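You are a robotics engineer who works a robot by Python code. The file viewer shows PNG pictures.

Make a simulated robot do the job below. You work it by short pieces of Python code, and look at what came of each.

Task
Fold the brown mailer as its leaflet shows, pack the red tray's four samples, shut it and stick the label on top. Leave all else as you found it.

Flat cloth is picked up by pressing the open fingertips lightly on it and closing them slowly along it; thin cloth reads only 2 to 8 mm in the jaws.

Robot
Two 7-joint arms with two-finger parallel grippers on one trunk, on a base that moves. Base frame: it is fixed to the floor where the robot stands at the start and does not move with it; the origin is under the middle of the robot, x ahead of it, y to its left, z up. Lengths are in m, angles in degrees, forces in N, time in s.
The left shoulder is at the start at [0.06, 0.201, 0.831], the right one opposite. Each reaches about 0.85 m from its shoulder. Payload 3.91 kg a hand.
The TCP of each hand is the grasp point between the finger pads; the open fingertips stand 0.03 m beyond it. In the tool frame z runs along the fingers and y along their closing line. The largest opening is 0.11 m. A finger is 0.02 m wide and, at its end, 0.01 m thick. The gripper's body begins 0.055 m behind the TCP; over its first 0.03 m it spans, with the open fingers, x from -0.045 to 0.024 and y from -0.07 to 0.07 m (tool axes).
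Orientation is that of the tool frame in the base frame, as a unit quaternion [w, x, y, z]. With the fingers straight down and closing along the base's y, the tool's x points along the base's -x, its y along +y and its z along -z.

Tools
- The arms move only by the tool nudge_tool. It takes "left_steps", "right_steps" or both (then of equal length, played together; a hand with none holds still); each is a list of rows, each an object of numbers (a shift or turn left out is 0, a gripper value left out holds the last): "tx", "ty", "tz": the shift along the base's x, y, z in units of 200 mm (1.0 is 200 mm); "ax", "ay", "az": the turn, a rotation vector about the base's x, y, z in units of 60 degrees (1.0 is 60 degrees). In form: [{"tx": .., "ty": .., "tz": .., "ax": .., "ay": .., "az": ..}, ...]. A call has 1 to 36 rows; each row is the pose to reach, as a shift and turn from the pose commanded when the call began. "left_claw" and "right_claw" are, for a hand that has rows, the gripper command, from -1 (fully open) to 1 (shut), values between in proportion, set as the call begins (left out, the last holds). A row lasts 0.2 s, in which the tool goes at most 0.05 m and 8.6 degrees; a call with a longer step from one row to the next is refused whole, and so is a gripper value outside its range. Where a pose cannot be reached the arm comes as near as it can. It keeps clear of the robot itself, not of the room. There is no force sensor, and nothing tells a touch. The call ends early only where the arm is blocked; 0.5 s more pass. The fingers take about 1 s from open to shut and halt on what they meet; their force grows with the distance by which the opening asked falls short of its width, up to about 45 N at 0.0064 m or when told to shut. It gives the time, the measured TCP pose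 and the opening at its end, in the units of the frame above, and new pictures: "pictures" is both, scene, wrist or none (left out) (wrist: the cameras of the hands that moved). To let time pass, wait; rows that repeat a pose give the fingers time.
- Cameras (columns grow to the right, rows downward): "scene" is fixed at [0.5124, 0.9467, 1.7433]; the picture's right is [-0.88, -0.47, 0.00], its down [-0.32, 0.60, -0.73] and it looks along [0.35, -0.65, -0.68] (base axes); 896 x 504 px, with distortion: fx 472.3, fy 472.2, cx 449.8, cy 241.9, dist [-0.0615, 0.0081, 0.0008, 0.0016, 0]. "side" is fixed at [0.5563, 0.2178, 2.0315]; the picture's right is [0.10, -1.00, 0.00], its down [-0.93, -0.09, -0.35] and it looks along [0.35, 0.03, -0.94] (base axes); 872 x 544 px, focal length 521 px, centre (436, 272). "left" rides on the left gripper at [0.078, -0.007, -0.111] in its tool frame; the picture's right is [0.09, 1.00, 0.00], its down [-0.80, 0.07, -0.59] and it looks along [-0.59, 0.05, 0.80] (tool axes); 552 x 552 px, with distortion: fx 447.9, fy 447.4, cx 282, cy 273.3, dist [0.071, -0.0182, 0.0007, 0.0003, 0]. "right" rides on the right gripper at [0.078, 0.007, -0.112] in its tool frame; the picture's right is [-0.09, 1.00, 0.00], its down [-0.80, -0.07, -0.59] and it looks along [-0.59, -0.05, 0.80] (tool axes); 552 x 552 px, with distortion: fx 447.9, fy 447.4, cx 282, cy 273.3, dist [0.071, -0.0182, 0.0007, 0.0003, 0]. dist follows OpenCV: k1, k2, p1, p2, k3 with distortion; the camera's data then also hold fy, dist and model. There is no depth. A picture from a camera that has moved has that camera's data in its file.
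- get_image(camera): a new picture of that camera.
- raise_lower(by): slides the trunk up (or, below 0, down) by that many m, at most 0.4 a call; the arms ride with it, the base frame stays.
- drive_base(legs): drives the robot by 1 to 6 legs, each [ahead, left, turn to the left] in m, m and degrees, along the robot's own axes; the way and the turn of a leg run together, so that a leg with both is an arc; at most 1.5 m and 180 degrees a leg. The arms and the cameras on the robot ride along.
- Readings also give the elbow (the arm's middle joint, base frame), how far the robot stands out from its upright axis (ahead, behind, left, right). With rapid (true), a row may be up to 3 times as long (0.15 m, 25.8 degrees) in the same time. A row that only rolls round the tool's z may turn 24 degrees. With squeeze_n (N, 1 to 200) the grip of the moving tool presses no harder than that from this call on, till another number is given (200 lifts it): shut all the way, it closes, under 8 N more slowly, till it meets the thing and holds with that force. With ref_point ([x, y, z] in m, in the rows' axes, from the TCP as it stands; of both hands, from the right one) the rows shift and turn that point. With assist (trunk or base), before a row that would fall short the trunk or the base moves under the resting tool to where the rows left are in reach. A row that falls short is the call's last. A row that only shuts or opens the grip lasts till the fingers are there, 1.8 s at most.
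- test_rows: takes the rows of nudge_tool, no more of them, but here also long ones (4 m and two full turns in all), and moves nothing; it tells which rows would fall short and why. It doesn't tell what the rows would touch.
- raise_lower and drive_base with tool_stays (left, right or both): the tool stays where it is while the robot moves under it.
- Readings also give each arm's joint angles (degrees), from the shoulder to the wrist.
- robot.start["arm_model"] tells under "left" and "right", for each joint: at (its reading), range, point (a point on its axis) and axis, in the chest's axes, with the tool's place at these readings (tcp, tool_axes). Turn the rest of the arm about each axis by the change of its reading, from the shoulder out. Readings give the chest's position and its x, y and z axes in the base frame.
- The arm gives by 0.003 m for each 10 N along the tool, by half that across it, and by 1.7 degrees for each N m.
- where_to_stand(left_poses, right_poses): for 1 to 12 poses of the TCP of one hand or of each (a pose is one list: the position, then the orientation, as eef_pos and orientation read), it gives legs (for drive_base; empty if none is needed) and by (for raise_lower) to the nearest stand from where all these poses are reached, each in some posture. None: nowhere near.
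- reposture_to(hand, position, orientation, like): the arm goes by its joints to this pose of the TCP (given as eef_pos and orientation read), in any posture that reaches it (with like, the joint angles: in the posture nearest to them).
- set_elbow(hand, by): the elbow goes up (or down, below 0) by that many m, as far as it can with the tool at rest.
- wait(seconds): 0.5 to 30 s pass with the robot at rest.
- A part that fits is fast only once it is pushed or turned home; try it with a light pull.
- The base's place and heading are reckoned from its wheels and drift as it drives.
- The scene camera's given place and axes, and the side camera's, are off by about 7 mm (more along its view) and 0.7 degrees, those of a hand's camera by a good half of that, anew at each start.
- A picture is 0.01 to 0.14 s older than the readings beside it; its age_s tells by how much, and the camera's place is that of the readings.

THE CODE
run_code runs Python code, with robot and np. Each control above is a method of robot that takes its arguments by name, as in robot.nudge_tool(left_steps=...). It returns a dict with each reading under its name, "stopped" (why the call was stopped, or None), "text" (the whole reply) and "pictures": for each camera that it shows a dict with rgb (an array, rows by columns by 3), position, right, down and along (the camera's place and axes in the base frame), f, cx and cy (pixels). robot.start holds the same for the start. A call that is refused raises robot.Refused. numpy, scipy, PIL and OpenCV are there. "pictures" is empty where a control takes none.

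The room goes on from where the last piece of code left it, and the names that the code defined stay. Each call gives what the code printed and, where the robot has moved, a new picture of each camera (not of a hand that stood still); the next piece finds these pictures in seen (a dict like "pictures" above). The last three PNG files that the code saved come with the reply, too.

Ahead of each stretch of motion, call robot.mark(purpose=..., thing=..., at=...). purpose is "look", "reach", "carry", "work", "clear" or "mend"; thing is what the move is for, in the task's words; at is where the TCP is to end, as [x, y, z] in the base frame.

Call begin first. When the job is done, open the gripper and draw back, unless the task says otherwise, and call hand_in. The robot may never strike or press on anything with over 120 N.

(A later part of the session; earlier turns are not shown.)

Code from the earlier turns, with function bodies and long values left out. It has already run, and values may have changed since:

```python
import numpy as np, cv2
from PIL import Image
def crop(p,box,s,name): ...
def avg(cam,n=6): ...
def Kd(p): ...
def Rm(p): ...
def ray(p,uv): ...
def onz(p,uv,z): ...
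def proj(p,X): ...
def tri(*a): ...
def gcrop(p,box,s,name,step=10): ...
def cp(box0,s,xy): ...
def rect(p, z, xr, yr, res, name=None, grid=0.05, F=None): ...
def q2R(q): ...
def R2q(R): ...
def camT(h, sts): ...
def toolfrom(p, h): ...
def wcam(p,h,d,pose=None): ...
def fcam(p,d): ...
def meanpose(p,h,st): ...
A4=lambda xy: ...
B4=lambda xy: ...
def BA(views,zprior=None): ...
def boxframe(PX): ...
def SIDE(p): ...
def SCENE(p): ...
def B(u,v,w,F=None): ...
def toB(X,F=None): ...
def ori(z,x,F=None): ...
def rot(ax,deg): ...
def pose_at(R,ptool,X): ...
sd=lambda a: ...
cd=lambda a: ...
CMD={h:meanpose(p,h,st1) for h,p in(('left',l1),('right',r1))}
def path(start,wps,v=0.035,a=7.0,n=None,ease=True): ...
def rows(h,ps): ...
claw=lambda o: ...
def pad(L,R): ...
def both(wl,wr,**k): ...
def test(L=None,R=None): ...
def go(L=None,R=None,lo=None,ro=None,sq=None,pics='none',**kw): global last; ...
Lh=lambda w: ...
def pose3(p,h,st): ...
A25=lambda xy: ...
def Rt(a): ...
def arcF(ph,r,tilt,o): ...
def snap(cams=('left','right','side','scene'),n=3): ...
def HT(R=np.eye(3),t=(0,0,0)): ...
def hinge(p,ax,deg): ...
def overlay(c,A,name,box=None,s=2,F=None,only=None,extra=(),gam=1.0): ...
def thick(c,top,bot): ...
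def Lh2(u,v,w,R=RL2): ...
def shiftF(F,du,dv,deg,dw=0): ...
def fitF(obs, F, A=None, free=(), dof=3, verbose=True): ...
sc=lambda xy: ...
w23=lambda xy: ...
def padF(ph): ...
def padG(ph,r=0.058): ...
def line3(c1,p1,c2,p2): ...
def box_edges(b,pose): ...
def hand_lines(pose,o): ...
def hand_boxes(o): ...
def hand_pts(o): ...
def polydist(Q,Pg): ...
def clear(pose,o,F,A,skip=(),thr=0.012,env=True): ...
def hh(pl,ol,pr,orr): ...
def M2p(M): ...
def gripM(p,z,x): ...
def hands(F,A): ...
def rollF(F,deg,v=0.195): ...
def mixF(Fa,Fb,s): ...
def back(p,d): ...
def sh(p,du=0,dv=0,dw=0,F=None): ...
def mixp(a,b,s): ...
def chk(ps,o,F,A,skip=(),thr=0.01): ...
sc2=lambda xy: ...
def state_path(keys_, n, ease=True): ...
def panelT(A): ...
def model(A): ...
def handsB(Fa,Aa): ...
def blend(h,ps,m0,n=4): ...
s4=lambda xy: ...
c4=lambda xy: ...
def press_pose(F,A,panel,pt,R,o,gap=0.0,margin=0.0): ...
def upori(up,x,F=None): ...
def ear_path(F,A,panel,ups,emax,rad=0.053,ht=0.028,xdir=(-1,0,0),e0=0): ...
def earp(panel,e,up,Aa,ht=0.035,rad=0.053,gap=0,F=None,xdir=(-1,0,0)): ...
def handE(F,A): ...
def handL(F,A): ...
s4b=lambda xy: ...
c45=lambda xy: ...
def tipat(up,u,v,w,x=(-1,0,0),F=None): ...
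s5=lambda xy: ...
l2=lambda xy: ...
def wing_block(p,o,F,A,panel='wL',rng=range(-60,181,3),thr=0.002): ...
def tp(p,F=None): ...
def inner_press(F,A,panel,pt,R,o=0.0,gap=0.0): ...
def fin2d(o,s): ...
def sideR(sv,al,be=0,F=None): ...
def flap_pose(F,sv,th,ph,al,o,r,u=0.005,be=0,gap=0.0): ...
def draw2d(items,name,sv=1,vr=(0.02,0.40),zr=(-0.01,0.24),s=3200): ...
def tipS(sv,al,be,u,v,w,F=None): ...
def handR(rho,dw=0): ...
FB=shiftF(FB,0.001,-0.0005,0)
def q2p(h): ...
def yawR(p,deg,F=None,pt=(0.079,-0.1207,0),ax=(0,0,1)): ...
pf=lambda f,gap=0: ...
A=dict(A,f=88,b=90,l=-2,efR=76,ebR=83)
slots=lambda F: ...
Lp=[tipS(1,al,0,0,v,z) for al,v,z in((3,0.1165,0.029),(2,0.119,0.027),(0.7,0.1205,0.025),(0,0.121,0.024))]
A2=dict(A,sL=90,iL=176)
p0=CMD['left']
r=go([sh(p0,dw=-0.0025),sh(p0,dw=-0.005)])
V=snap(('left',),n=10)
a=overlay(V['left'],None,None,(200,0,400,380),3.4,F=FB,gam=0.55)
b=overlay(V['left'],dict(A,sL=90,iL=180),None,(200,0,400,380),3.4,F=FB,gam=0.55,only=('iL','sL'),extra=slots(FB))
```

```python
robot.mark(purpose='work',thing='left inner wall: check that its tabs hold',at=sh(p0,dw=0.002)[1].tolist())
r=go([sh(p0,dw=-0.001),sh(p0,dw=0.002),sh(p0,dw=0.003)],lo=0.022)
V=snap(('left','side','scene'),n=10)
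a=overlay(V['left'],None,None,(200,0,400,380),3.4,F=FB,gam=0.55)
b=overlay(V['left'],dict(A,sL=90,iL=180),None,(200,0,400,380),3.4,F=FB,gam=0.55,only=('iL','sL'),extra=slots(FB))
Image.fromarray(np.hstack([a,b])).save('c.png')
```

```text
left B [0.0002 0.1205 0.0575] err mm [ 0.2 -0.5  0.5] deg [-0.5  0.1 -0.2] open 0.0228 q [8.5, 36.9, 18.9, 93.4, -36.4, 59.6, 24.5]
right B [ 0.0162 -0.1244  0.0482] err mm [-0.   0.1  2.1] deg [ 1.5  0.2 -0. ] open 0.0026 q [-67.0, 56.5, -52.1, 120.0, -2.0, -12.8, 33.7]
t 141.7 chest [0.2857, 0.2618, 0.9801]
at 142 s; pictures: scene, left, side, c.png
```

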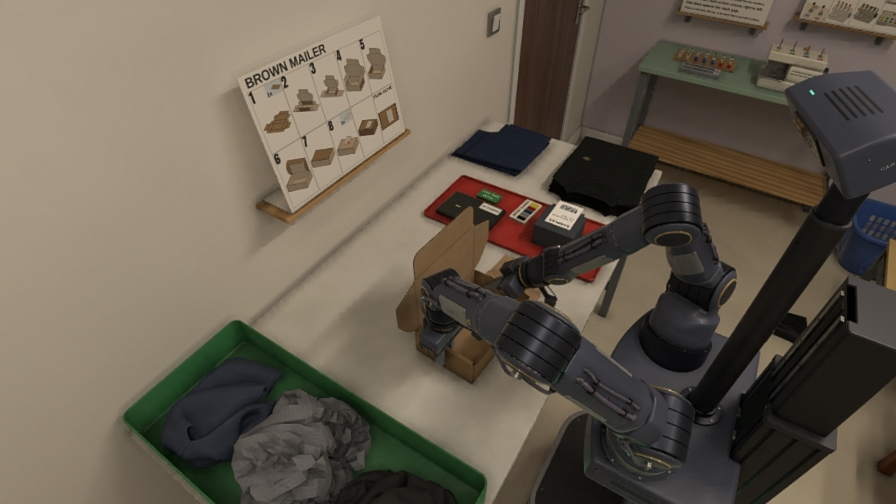

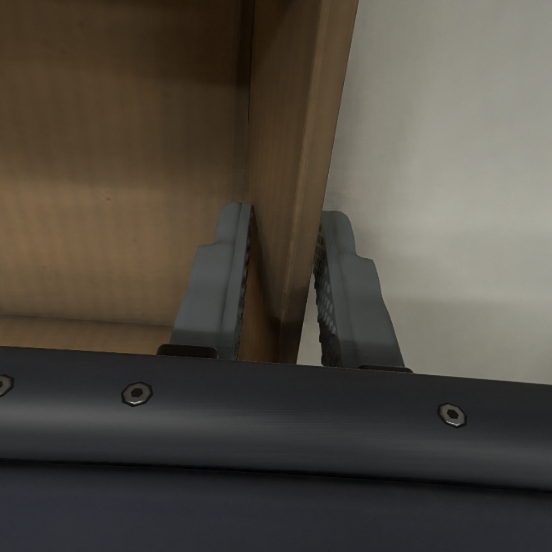

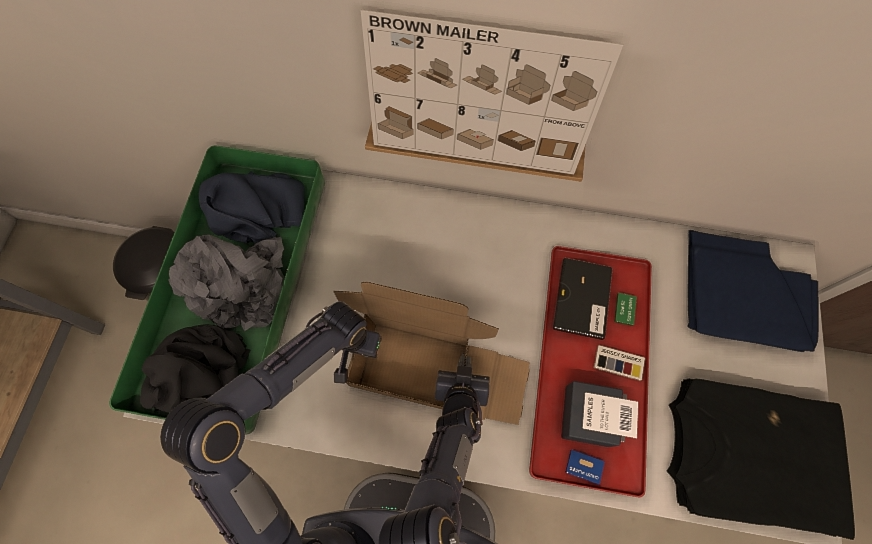

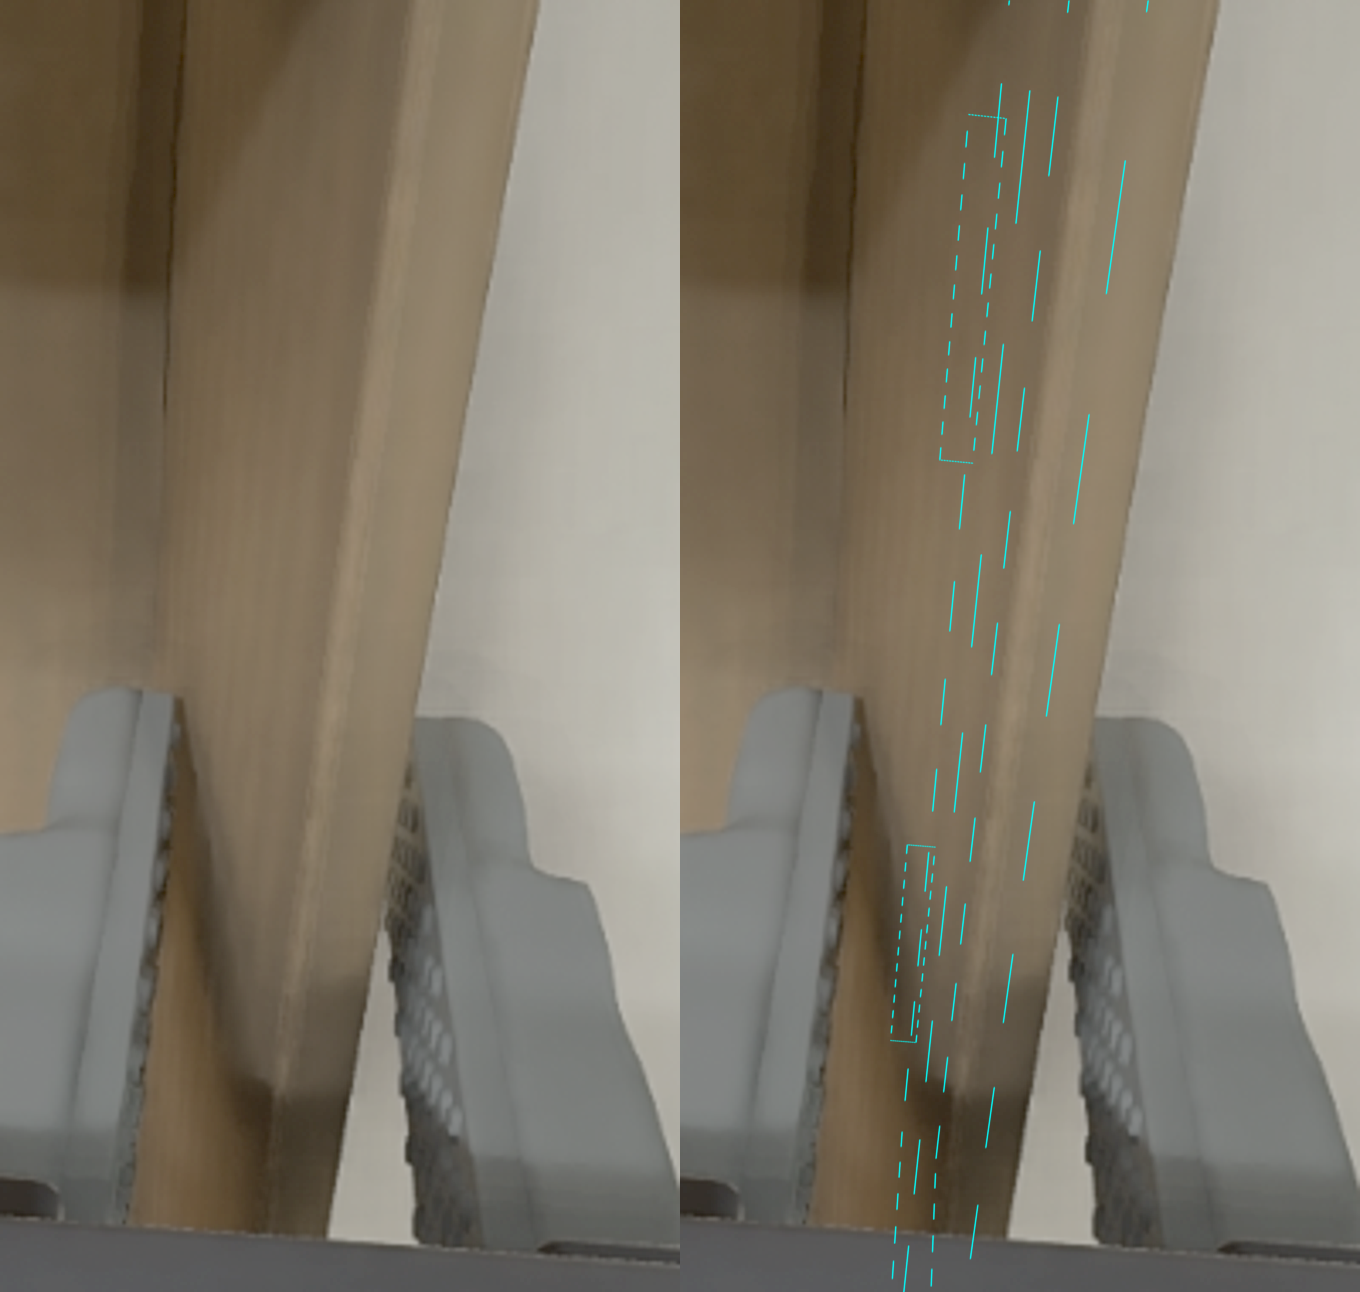

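```python
def wallp(sv,be,u,z,v=0.1207): return pose_at(upori((-sd(be),0,cd(be)),(-1,0,0)),(0,0,0.03),B(u,sv*v,z))
Lp=path(CMD['left'],[wallp(1,30,0.008,0.0195)],v=0.01,a=6); test(Lp)
print(clear(Lp[-1],0.022,FB,dict(A,sL=90,iL=175),skip=('iL','sL'),thr=0.015), hh(Lp[-1],0.022,CMD['right'],0.003))
print(toB(Lp[-1][1]+Lp[-1][0]@np.array([0.024,0,-0.0555])))
robot.mark(purpose='work',thing='left inner wall, pressed out and its top down',at=wallp(1,30,0.008,0.004)[1].tolist())
r=go(Lp)
r=go([CMD['left']]+[wallp(1,30,0.008,z) for z in(0.015,0.011,0.007,0.004,0.003)],lo=0,sq=15)
V=snap(('left','side','scene'),n=10)
overlay(V['left'],dict(A,sL=90,iL=180),'c.png',(150,0,450,380),3.2,F=FB,gam=0.55,only=('iL','sL'),extra=slots(FB))
a=overlay(V['scene'],None,None,(400,320,510,400),9,F=FB,gam=0.6); b=overlay(V['side'],None,None,(330,310,410,400),8,F=FB,gam=0.5)
Image.fromarray(np.hstack([a,b])).save('a.png')
```

```text
7 rows: every row is in reach
{'body/efL': 12, 'body/sL': 8, 'body/iL': 8, 'tipp/efL': 6, 'tipp/ebL': 9, 'finp/efL': 6, 'finp/ebL': 10, 'tipm/base': 15, 'tipm/efL': 13, 'tipm/ebL': 10, 'finm/efL': 13, 'finm/ebL': 10} 130
[-0.0555  0.1207  0.0815]
left B [-0.0075  0.1201  0.048 ] err mm [-0.5 -0.6  2.5] deg [-0.1  0.  -0.2] open 0.0224 q [-2.5, 27.0, 0.7, 118.5, -77.3, 17.7, 65.9]
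right B [ 0.0163 -0.1243  0.0482] err mm [0.1 0.2 2.1] deg [ 1.4  0.2 -0.2] open 0.0026 q [-66.9, 56.6, -52.1, 120.0, -2.0, -12.9, 33.7]
t 143.6 chest [0.2855, 0.2619, 0.9807]
left B [-0.0072  0.1222  0.041 ] err mm [-0.2  1.5 12. ] deg [ 0.  -0.8 -0.2] open 0.009 q [-4.3, 28.1, -2.3, 119.0, -84.1, 15.7, 72.8]
right B [ 0.0158 -0.1247  0.0481] err mm [-0.4 -0.1  2. ] deg [ 1.3  0.3 -0.2] open 0.0026 q [-66.7, 56.8, -52.0, 119.8, -2.0, -12.9, 33.7]
t 146.3 chest [0.2839, 0.263, 0.9808]
at 146 s; pictures: scene, left, side, c.png, a.png
```

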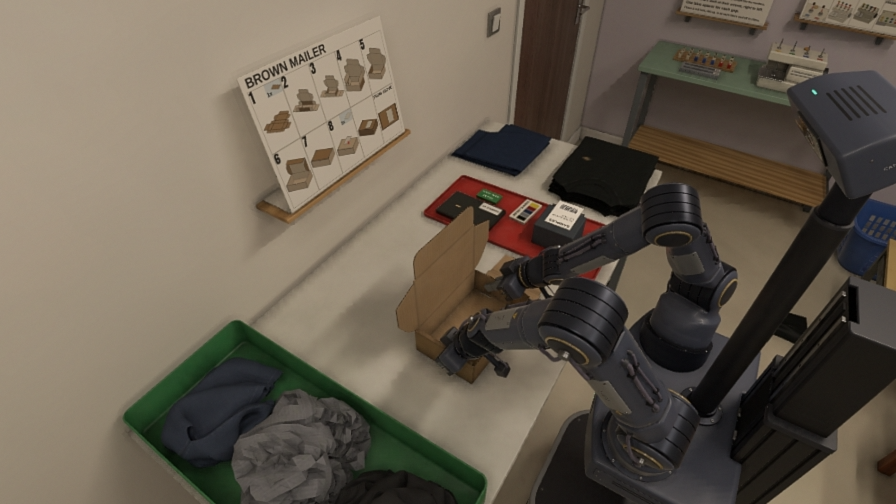

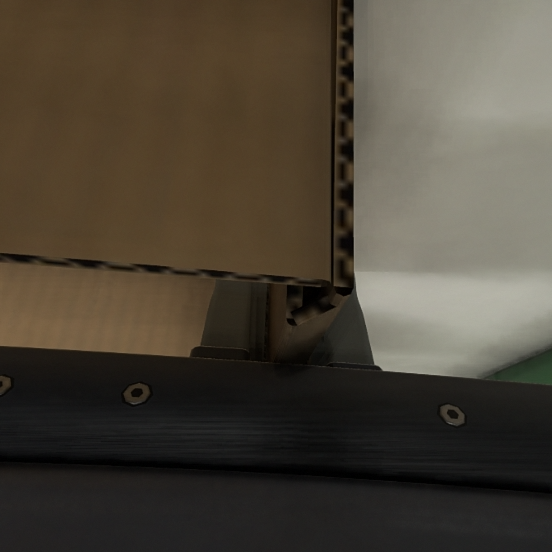

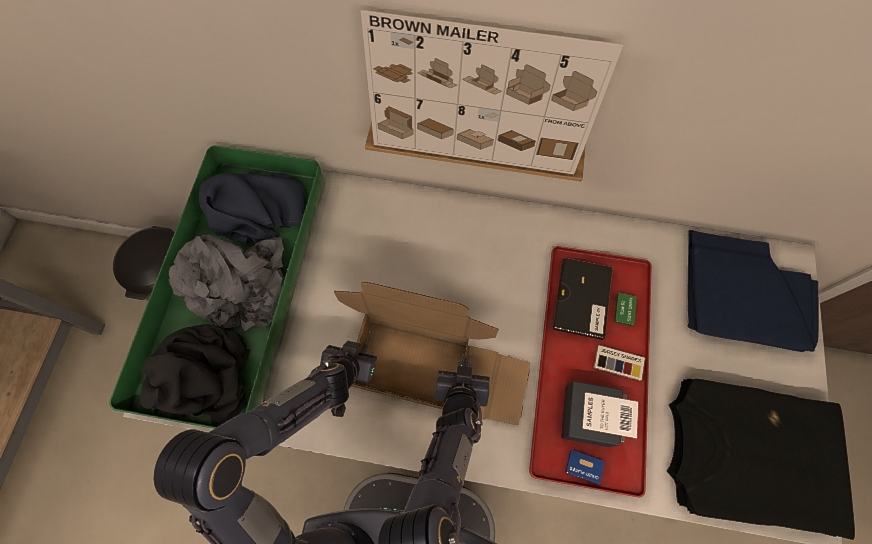

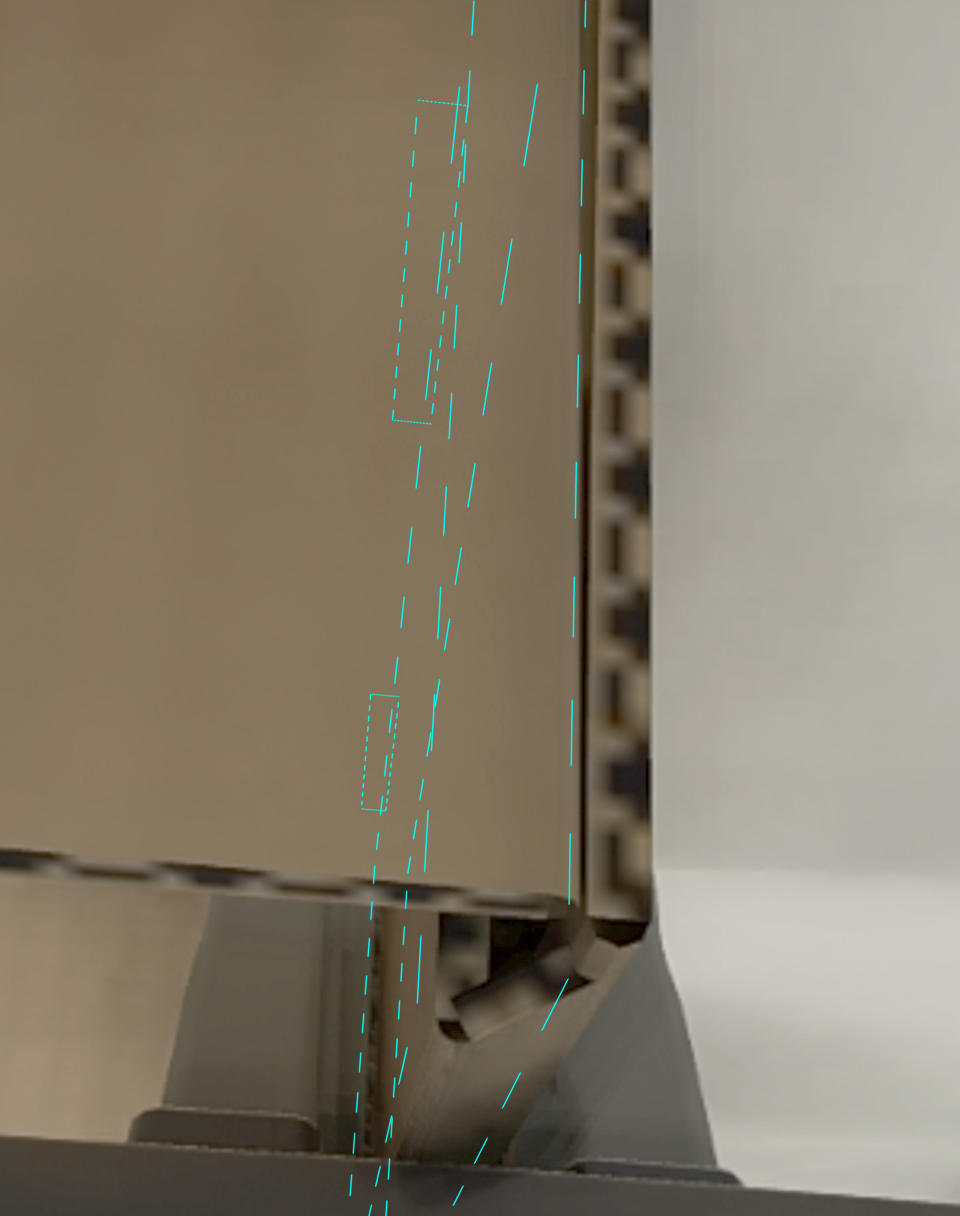

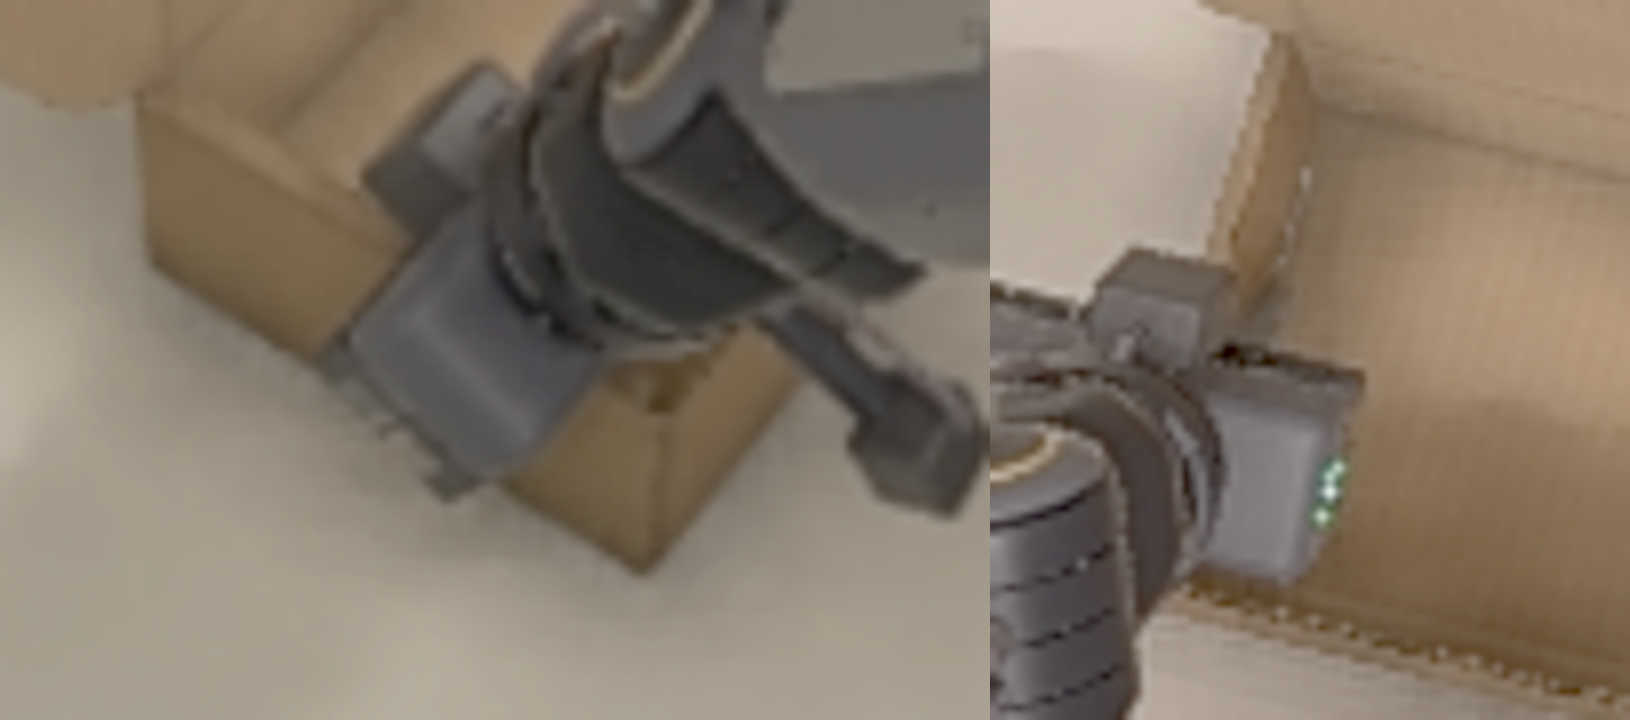

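```python
Vprev=V['left']
r=go([wallp(1,30,0.008,z) for z in(0.001,-0.002,-0.005)],lo=0,sq=9)
V=snap(('left','side'),n=10)
a=overlay(Vprev,None,None,(250,250,380,380),6,F=FB,gam=0.5); b=overlay(V['left'],None,None,(250,250,380,380),6,F=FB,gam=0.5)
Image.fromarray(np.hstack([a,b])).save('c.png')
```

```text
left B [-0.0062  0.1218  0.0379] err mm [ 0.8  1.1 16.9] deg [ 0.3  0.1 -0.1] open 0.009 q [-4.6, 29.0, -2.8, 118.6, -82.5, 15.8, 71.3]
right B [ 0.0163 -0.125   0.0497] err mm [ 0.1 -0.5  3.6] deg [ 1.3  0.3 -0.2] open 0.0026 q [-66.6, 56.9, -51.9, 119.8, -2.0, -13.0, 33.8]
t 147.2 chest [0.2834, 0.2628, 0.9812]
at 148 s; pictures: scene, left, side, c.png
```

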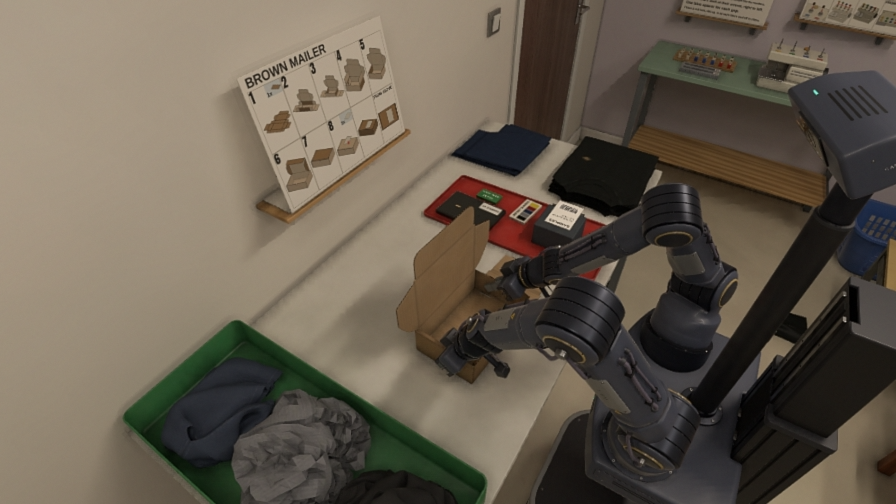

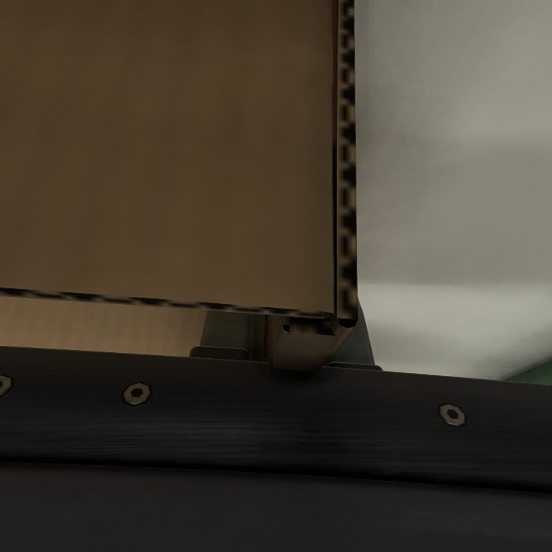

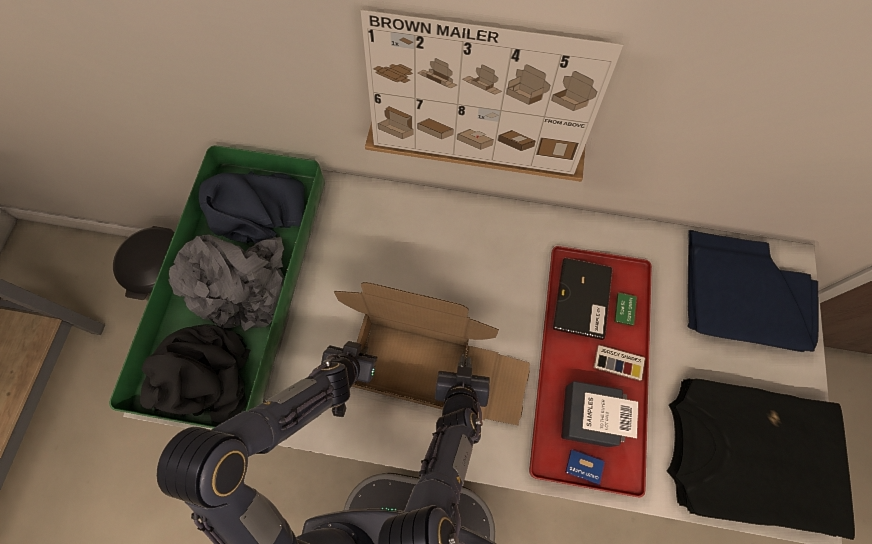

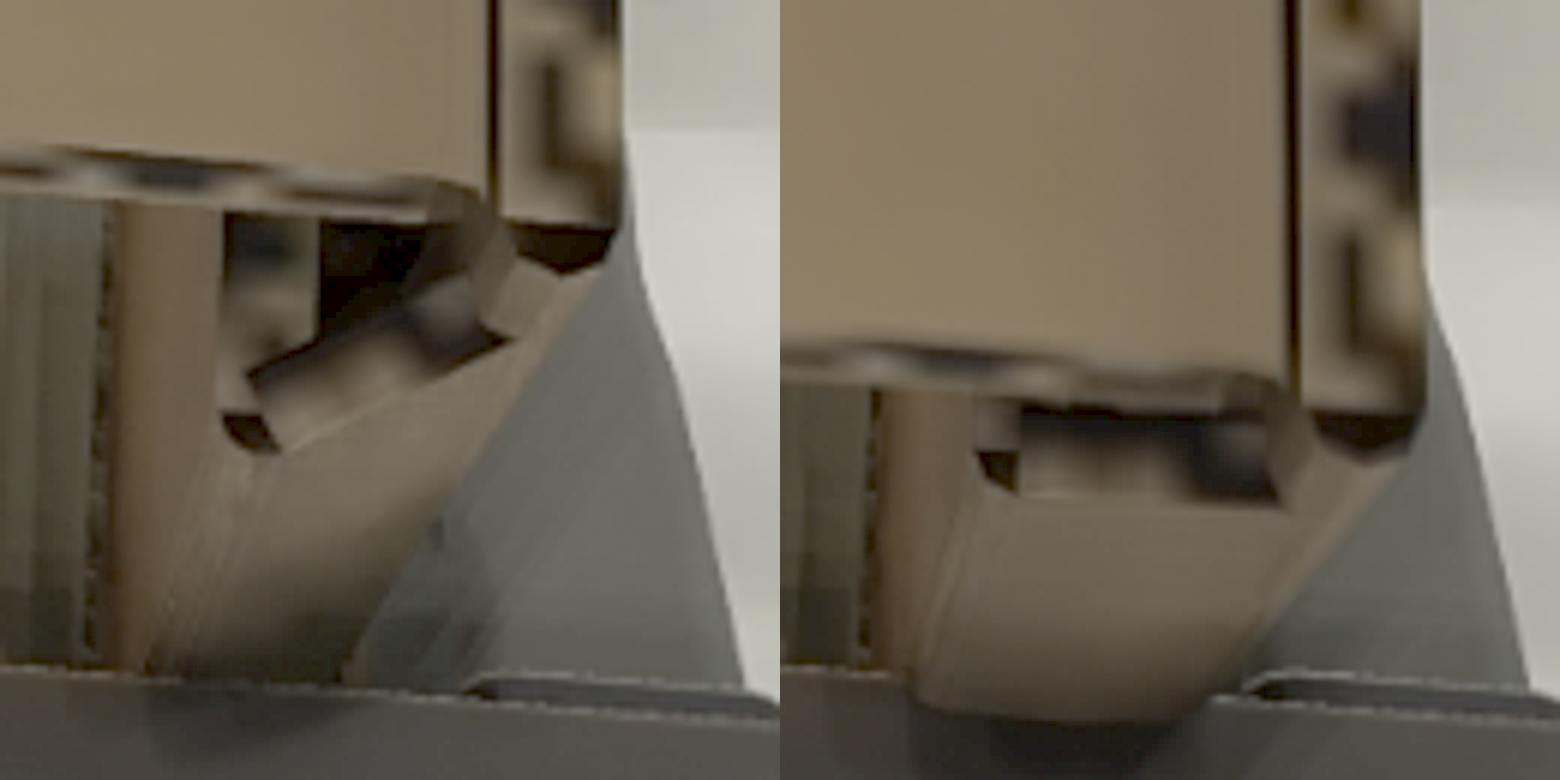

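```python
Vprev=V['left']
robot.mark(purpose='work',thing='left inner wall: check that its tabs hold',at=wallp(1,30,0.008,0.017)[1].tolist())
r=go([CMD['left']]+[wallp(1,30,0.008,z) for z in(0.001,0.008,0.014,0.017)],lo=0.024)
V=snap(('left','side','scene'),n=10)
a=overlay(Vprev,None,None,(230,220,390,380),5,F=FB,gam=0.5); b=overlay(V['left'],None,None,(230,220,390,380),5,F=FB,gam=0.5)
Image.fromarray(np.hstack([a,b])).save('c.png')
a=overlay(V['scene'],None,None,(400,320,510,400),9,F=FB,gam=0.6); b=overlay(V['side'],None,None,(330,310,410,400),8,F=FB,gam=0.5)
Image.fromarray(np.hstack([a,b])).save('a.png')
```

```text
STOPPED time: 148.5
left_eef_pos: [0.7858, 0.4193, 0.8369]
left_orientation: [0.241, 0.065, 0.968, -0.018]
left_opening: 0.0105
left_joint angles: [-2.8, 28.6, -0.5, 118.0, -74.3, 17.4, 63.1]
left_elbow: [0.5297, 0.5406, 1.2621]
right_eef_pos: [0.779, 0.1725, 0.8509]
right_orientation: [0.39, 0.012, 0.921, -0.009]
right_opening: 0.0018
right_joint angles: [-66.4, 56.0, -51.8, 120.1, -2.2, -13.0, 33.7]
right_elbow: [0.4536, 0.2258, 1.2433]
left joints allow a turn about the tool's z of: [240.0, -250.0]
trunk travel left (down, up): [-0.424, 0.166]
robot x, y, heading: [0.2842, 0.2601, -3.9]
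stands out: [0.529, 0.287, 0.361, 0.294]
chest position: [0.2849, 0.2624, 0.9799]
chest axes: [[0.9975, -0.0714, -0.0007], [0.0714, 0.9975, -0.0007], [0.0007, 0.0006, 1.0]]
stopped in row 1 (left hand): the arm was blocked; the commanded pose is now the measured one
left B [-0.0101  0.1196  0.0359] err mm [-3.1 -1.1 -7.1] deg [-0.2  2.  -0.1] open 0.0105 q [-2.8, 28.6, -0.5, 118.0, -74.3, 17.4, 63.1]
right B [ 0.0159 -0.1259  0.0499] err mm [-0.3 -1.4  3.8] deg [ 2.   0.5 -0.1] open 0.0018 q [-66.4, 56.0, -51.8, 120.1, -2.2, -13.0, 33.7]
t 148.5 chest [0.2849, 0.2624, 0.9799]
at 148 s; pictures: scene, side, c.png, a.png
```

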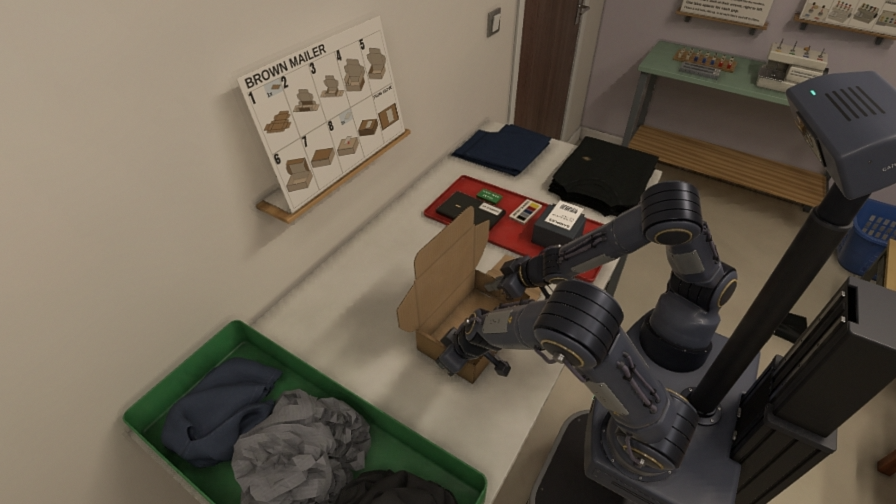

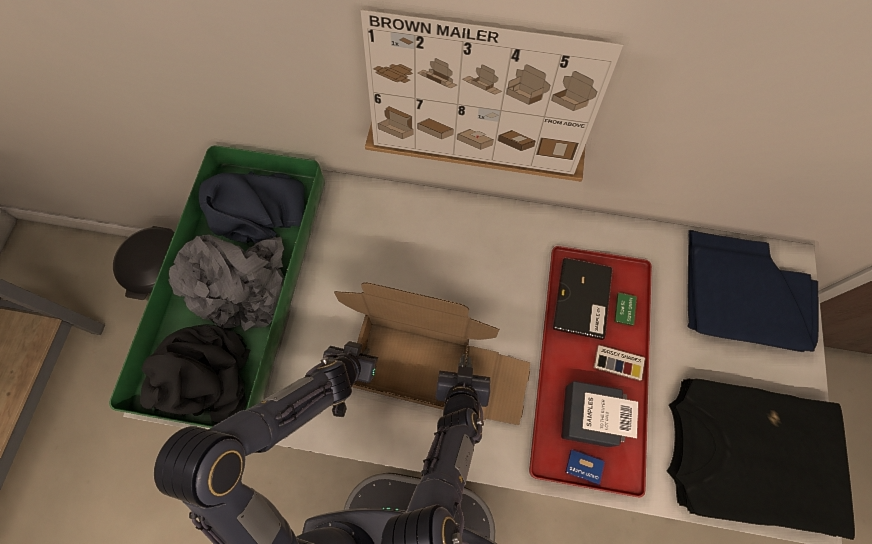

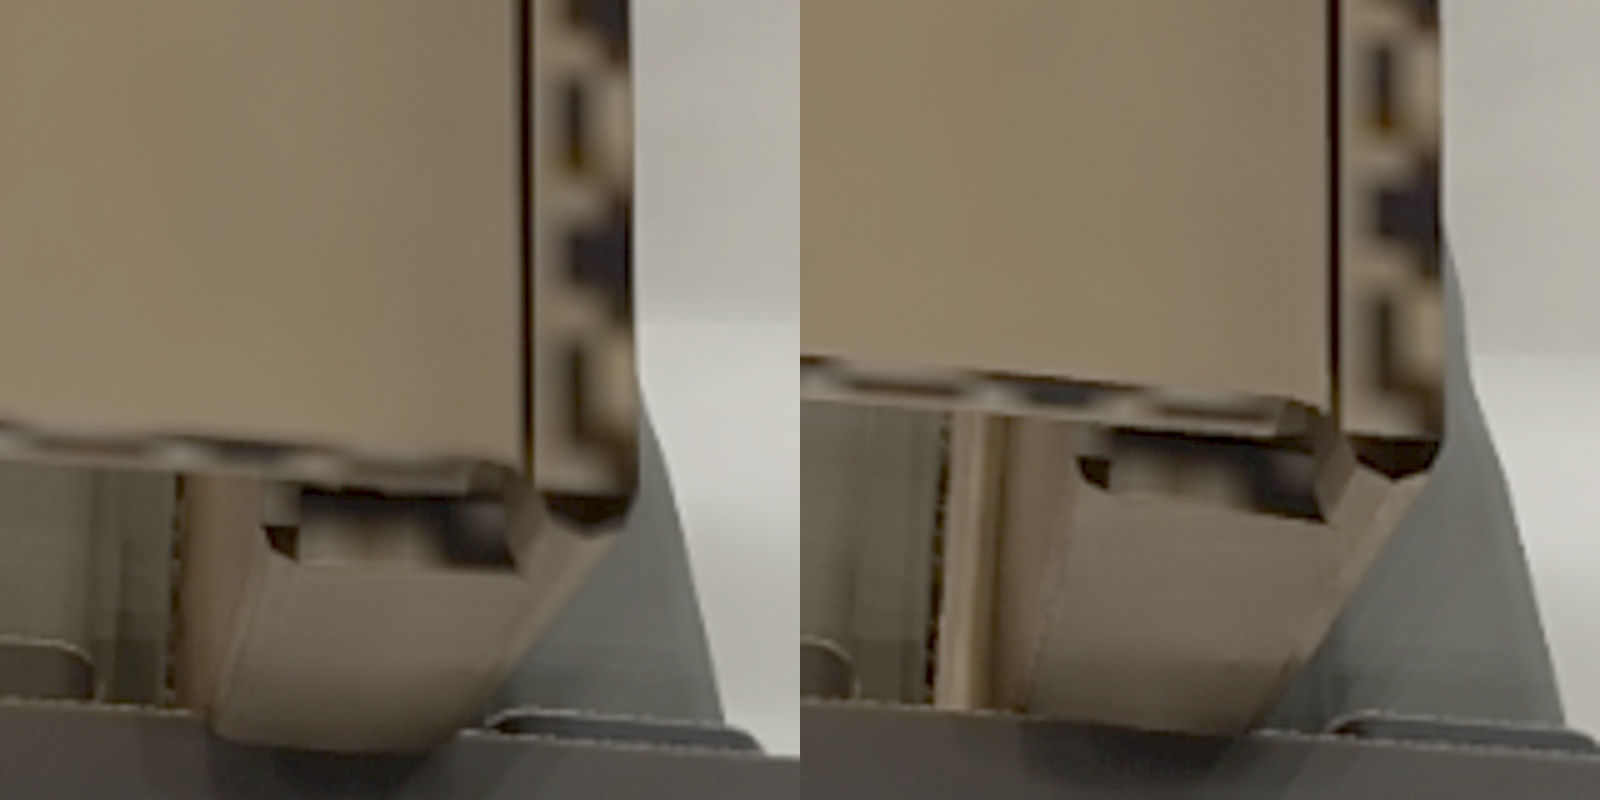

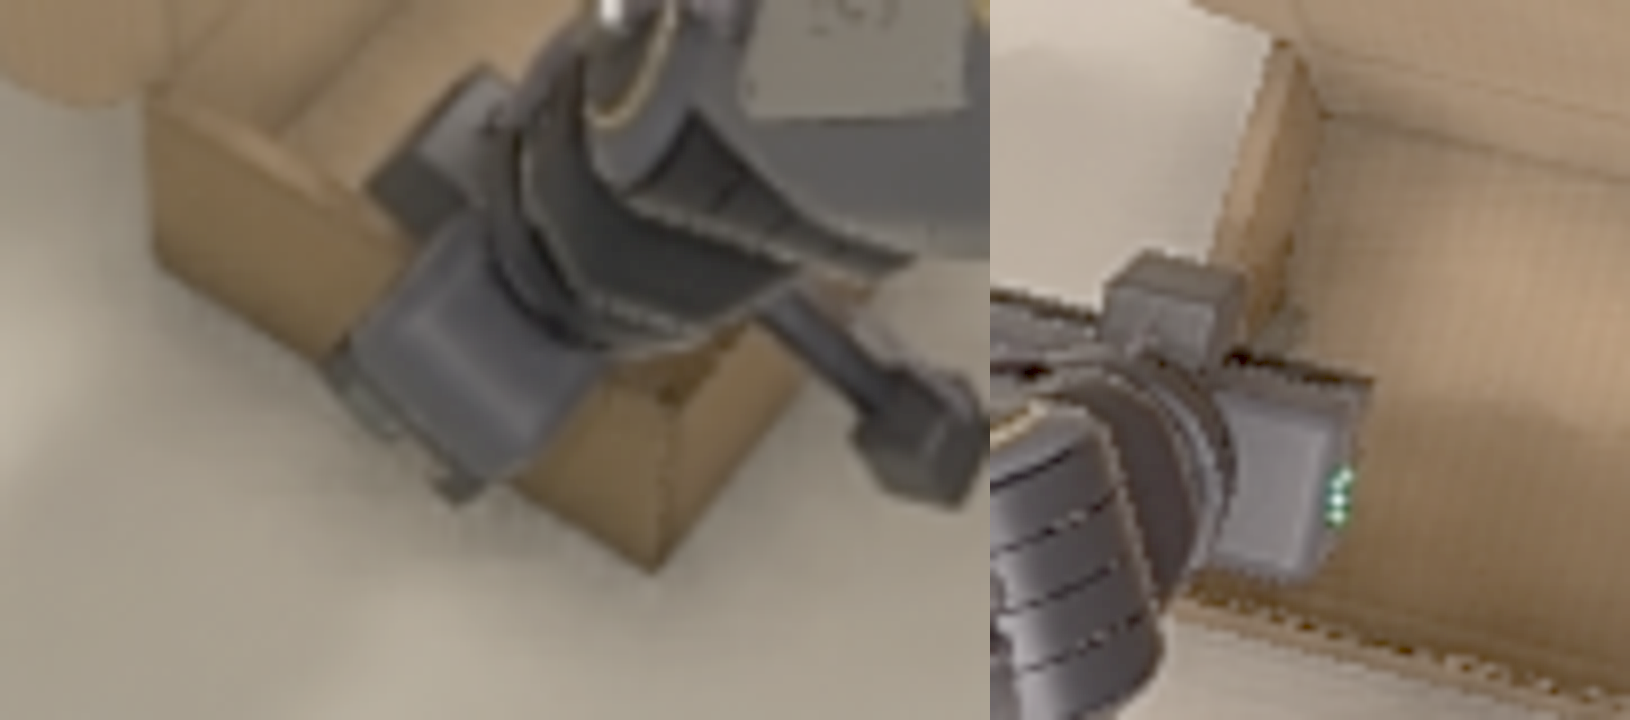

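```python
OFF={'left':np.array([0,0,0.0022]),'right':np.array([0,0,0.001])}
def sync(hs=('left','right')):
    for h in hs: p=q2p(h); CMD[h]=(p[0],p[1]-OFF[h])
sync()
_go=go
def go(*a,**k):
    r=_go(*a,**k)
    if r['stopped']: sync(); print('resynced')
    return r
Vprev=V['left']
p0=CMD['left']; p1=pose_at(upori((-sd(28),0,cd(28)),(-1,0,0)),(0,0,0.03),B(0.004,0.1203,0.0135))
r=go(path(p0,[p1],n=3,ease=False),lo=0.022,sq=35)
V=snap(('left','side','scene'),n=10)
a=overlay(Vprev,None,None,(230,220,390,380),5,F=FB,gam=0.5); b=overlay(V['left'],None,None,(230,220,390,380),5,F=FB,gam=0.5)
Image.fromarray(np.hstack([a,b])).save('c.png')
overlay(V['side'],dict(A,sL=90,iL=180),'a.png',(270,260,560,440),5,F=FB,gam=0.7)
```

```text
left B [-0.0053  0.122   0.0413] err mm [4.8 1.7 1.3] deg [ 0.3 -1.9 -0. ] open 0.0218 q [-4.6, 28.0, -2.6, 118.7, -80.1, 16.1, 68.7]
right B [ 0.0165 -0.124   0.0495] err mm [0.7 1.9 0.6] deg [ 0.   0.  -0.1] open 0.0018 q [-66.4, 56.1, -51.7, 120.1, -2.2, -13.0, 33.7]
t 150.2 chest [0.2845, 0.2623, 0.9799]
at 150 s; pictures: scene, left, side, c.png, a.png
```

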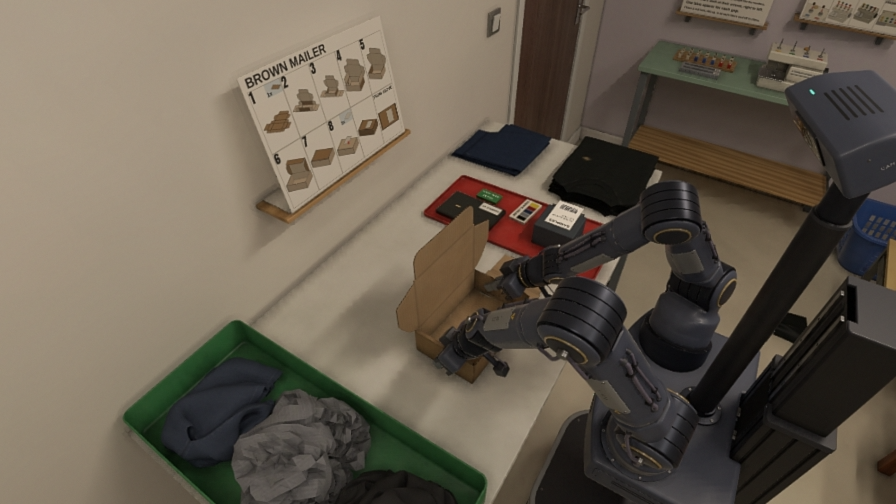

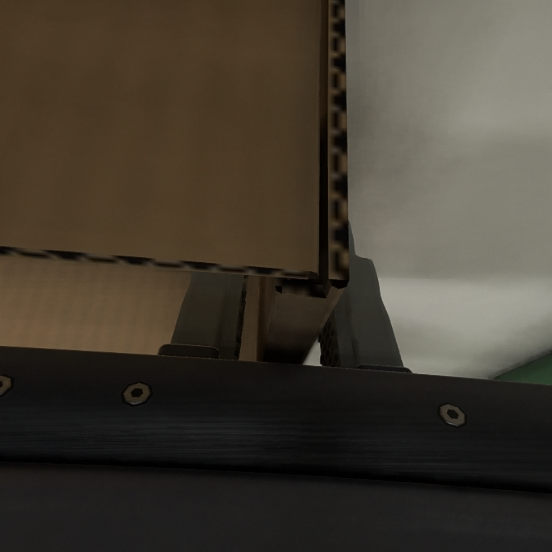

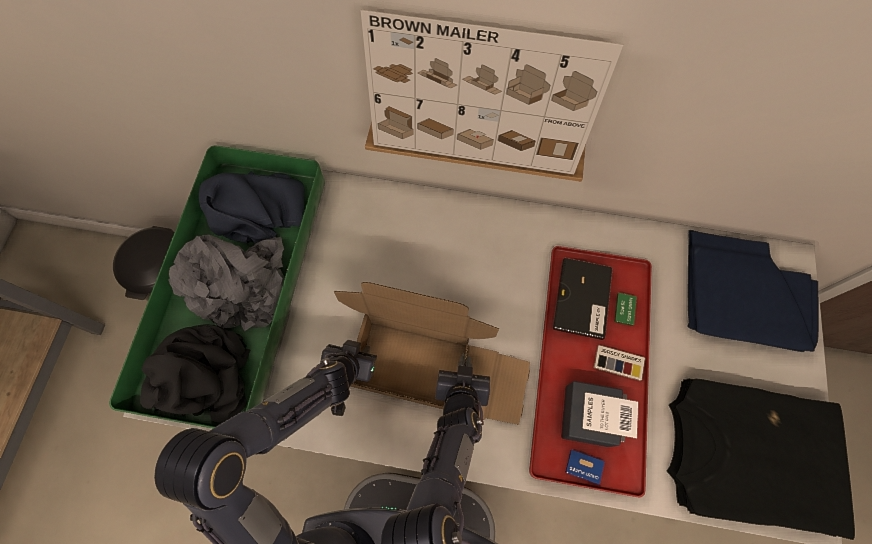

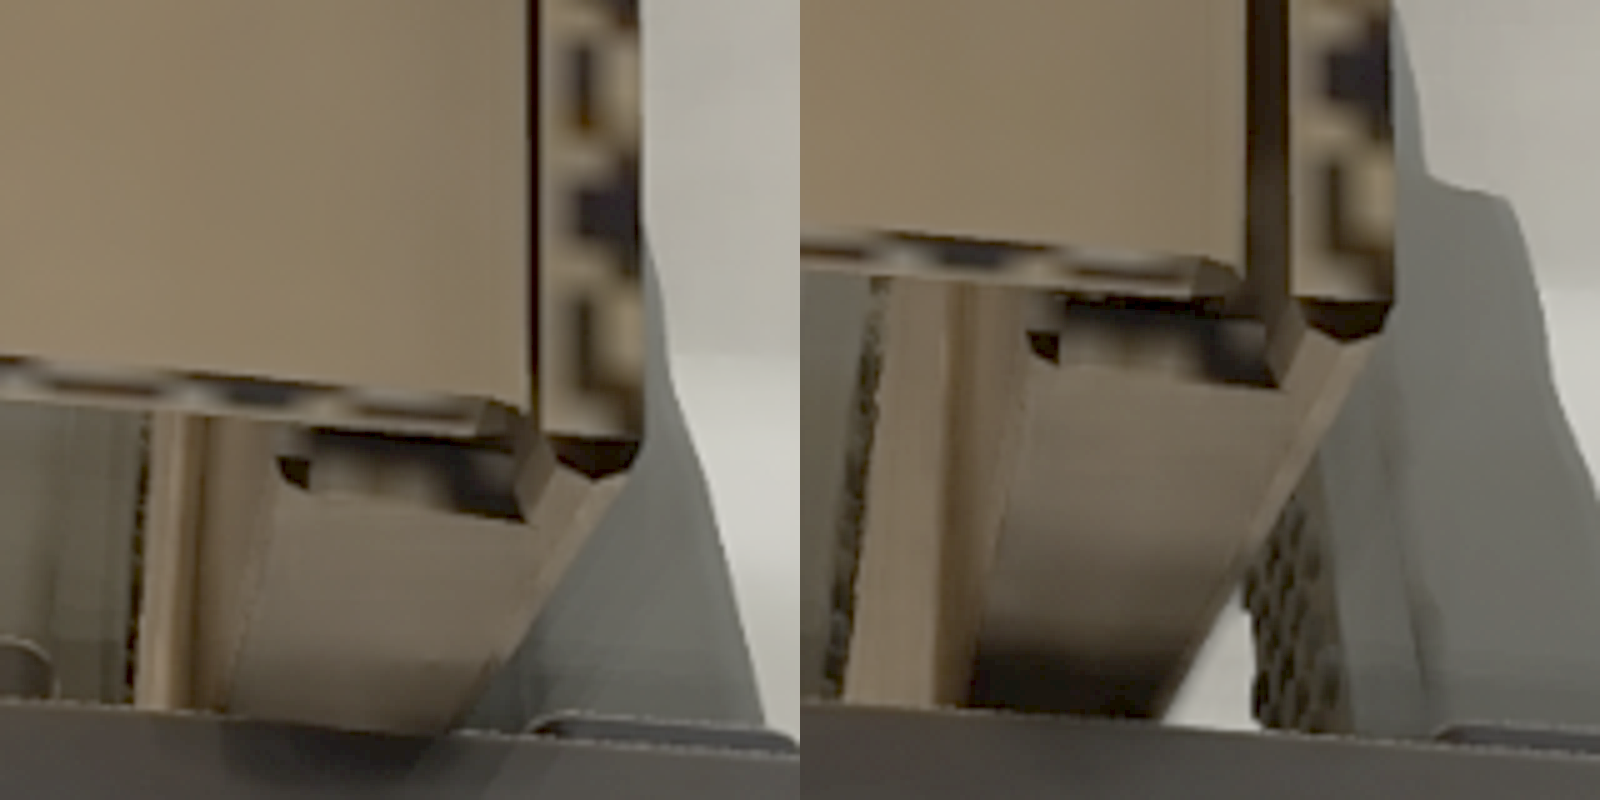

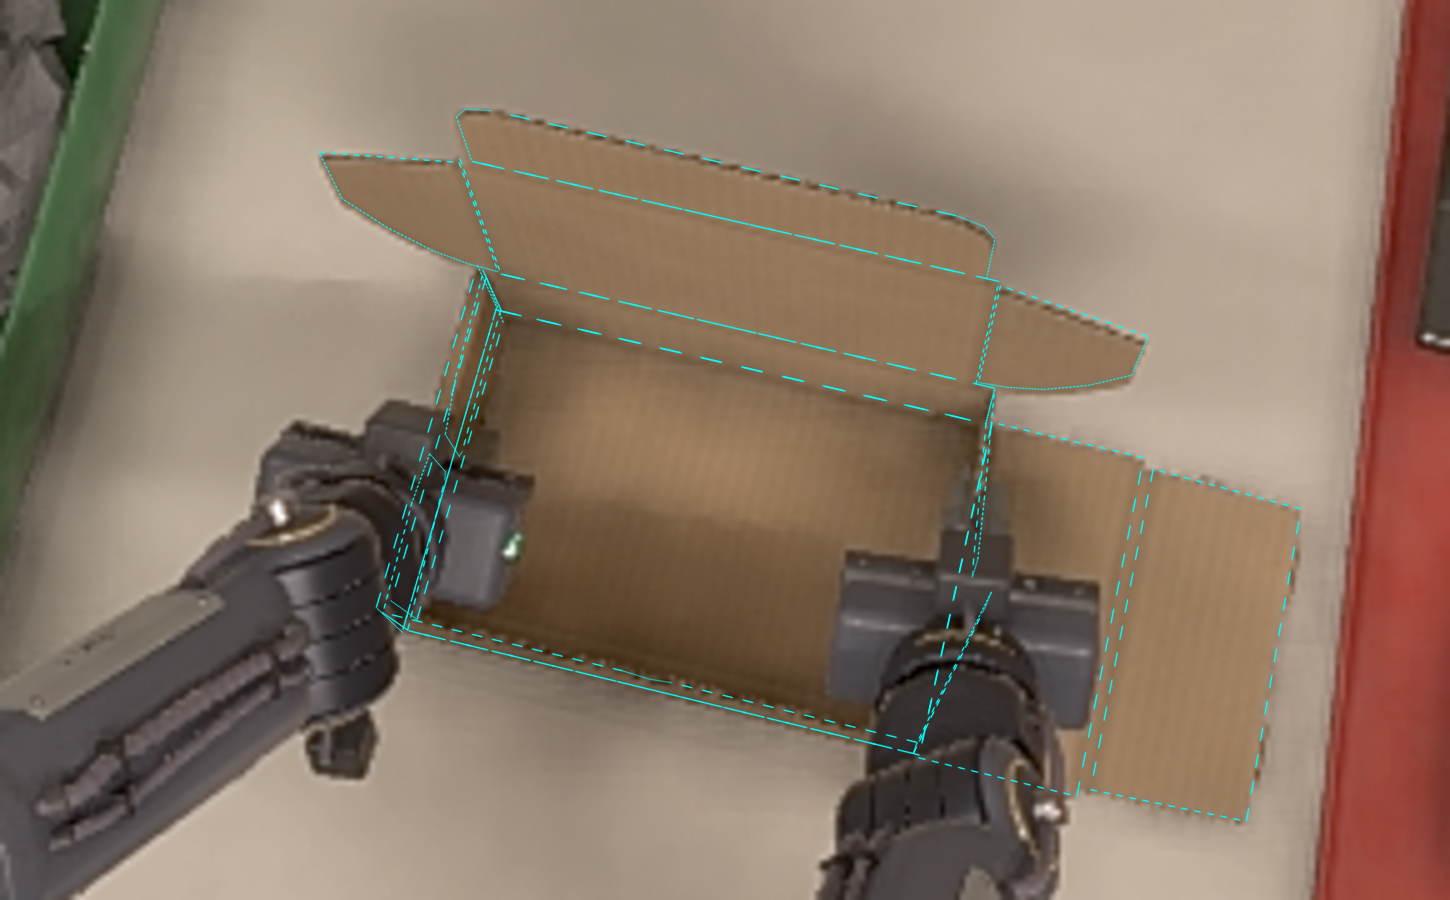

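```python
sync()
print(tp(CMD['left']),CMD['left'][0].T@FB[:3,:3]); print(tp(CMD['right']))
pL=wallp(1,30,0.009,0.0135,0.1212)
A=dict(f=84,b=84,l=-2,efR=76,efL=90,ebR=83,ebL=90,wL=2,sL=90,iL=180)
def rp(be,u,v,z,al=0): return tipS(-1,al,be,u,v,z)
oR=0.048
def tipb(be,u,v,z): return pose_at(upori((-sd(be),0,cd(be)),(-1,0,0)),(0,0,0.03),B(u,v,z))
wr=[tipb(44,0.032,-0.125,0.036),tipb(34,0.008,-0.126,0.04),tipb(26,-0.008,-0.124,0.04),tipb(22,-0.012,-0.098,0.04),tipb(20,-0.013,-0.078,0.042)]
for p in wr: print(tp(p),clear(p,oR,FB,A,thr=0.012))
wr2=[tipb(18,-0.012,-0.1,0.05),tipb(15,-0.011,-0.118,0.064),tipb(12,-0.008,-0.135,0.092)]
for p in wr2: print(tp(p),clear(p,oR,FB,dict(A,efR=84),thr=0.012))
Rp=[CMD['right']]+path(CMD['right'],wr,v=0.014,a=5); Rp+=path(Rp[-1],wr2,v=0.016,a=5); test([pL],Rp)
print(min(hh(pL,0.01,p,oR) for p in Rp))
```

```text
[0.0097 0.1221 0.0131] [[-0.8665  0.0025 -0.4992]
 [ 0.0003  1.      0.0046]
 [ 0.4992  0.0039 -0.8665]]
[ 0.038  -0.1219  0.0276]
[ 0.032 -0.125  0.036] {'body/efR': 9, 'finm/efR': 9}
[ 0.008 -0.126  0.04 ] {'tipm/efR': 9, 'finm/efR': 9}
[-0.008 -0.124  0.04 ] {'tipm/efR': 7, 'finm/efR': 8}
[-0.012 -0.098  0.04 ] {'tipm/efR': 2, 'tipm/ebR': 12, 'finm/efR': 0}
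[-0.013 -0.078  0.042] {}
[-0.012 -0.1    0.05 ] {'tipm/efR': 0, 'finm/efR': 3}
[-0.011 -0.118  0.064] {'tipm/efR': 11}
[-0.008 -0.135  0.092] {}
20 rows: every row is in reach
83
at 150 s; pictures: scene, side
```

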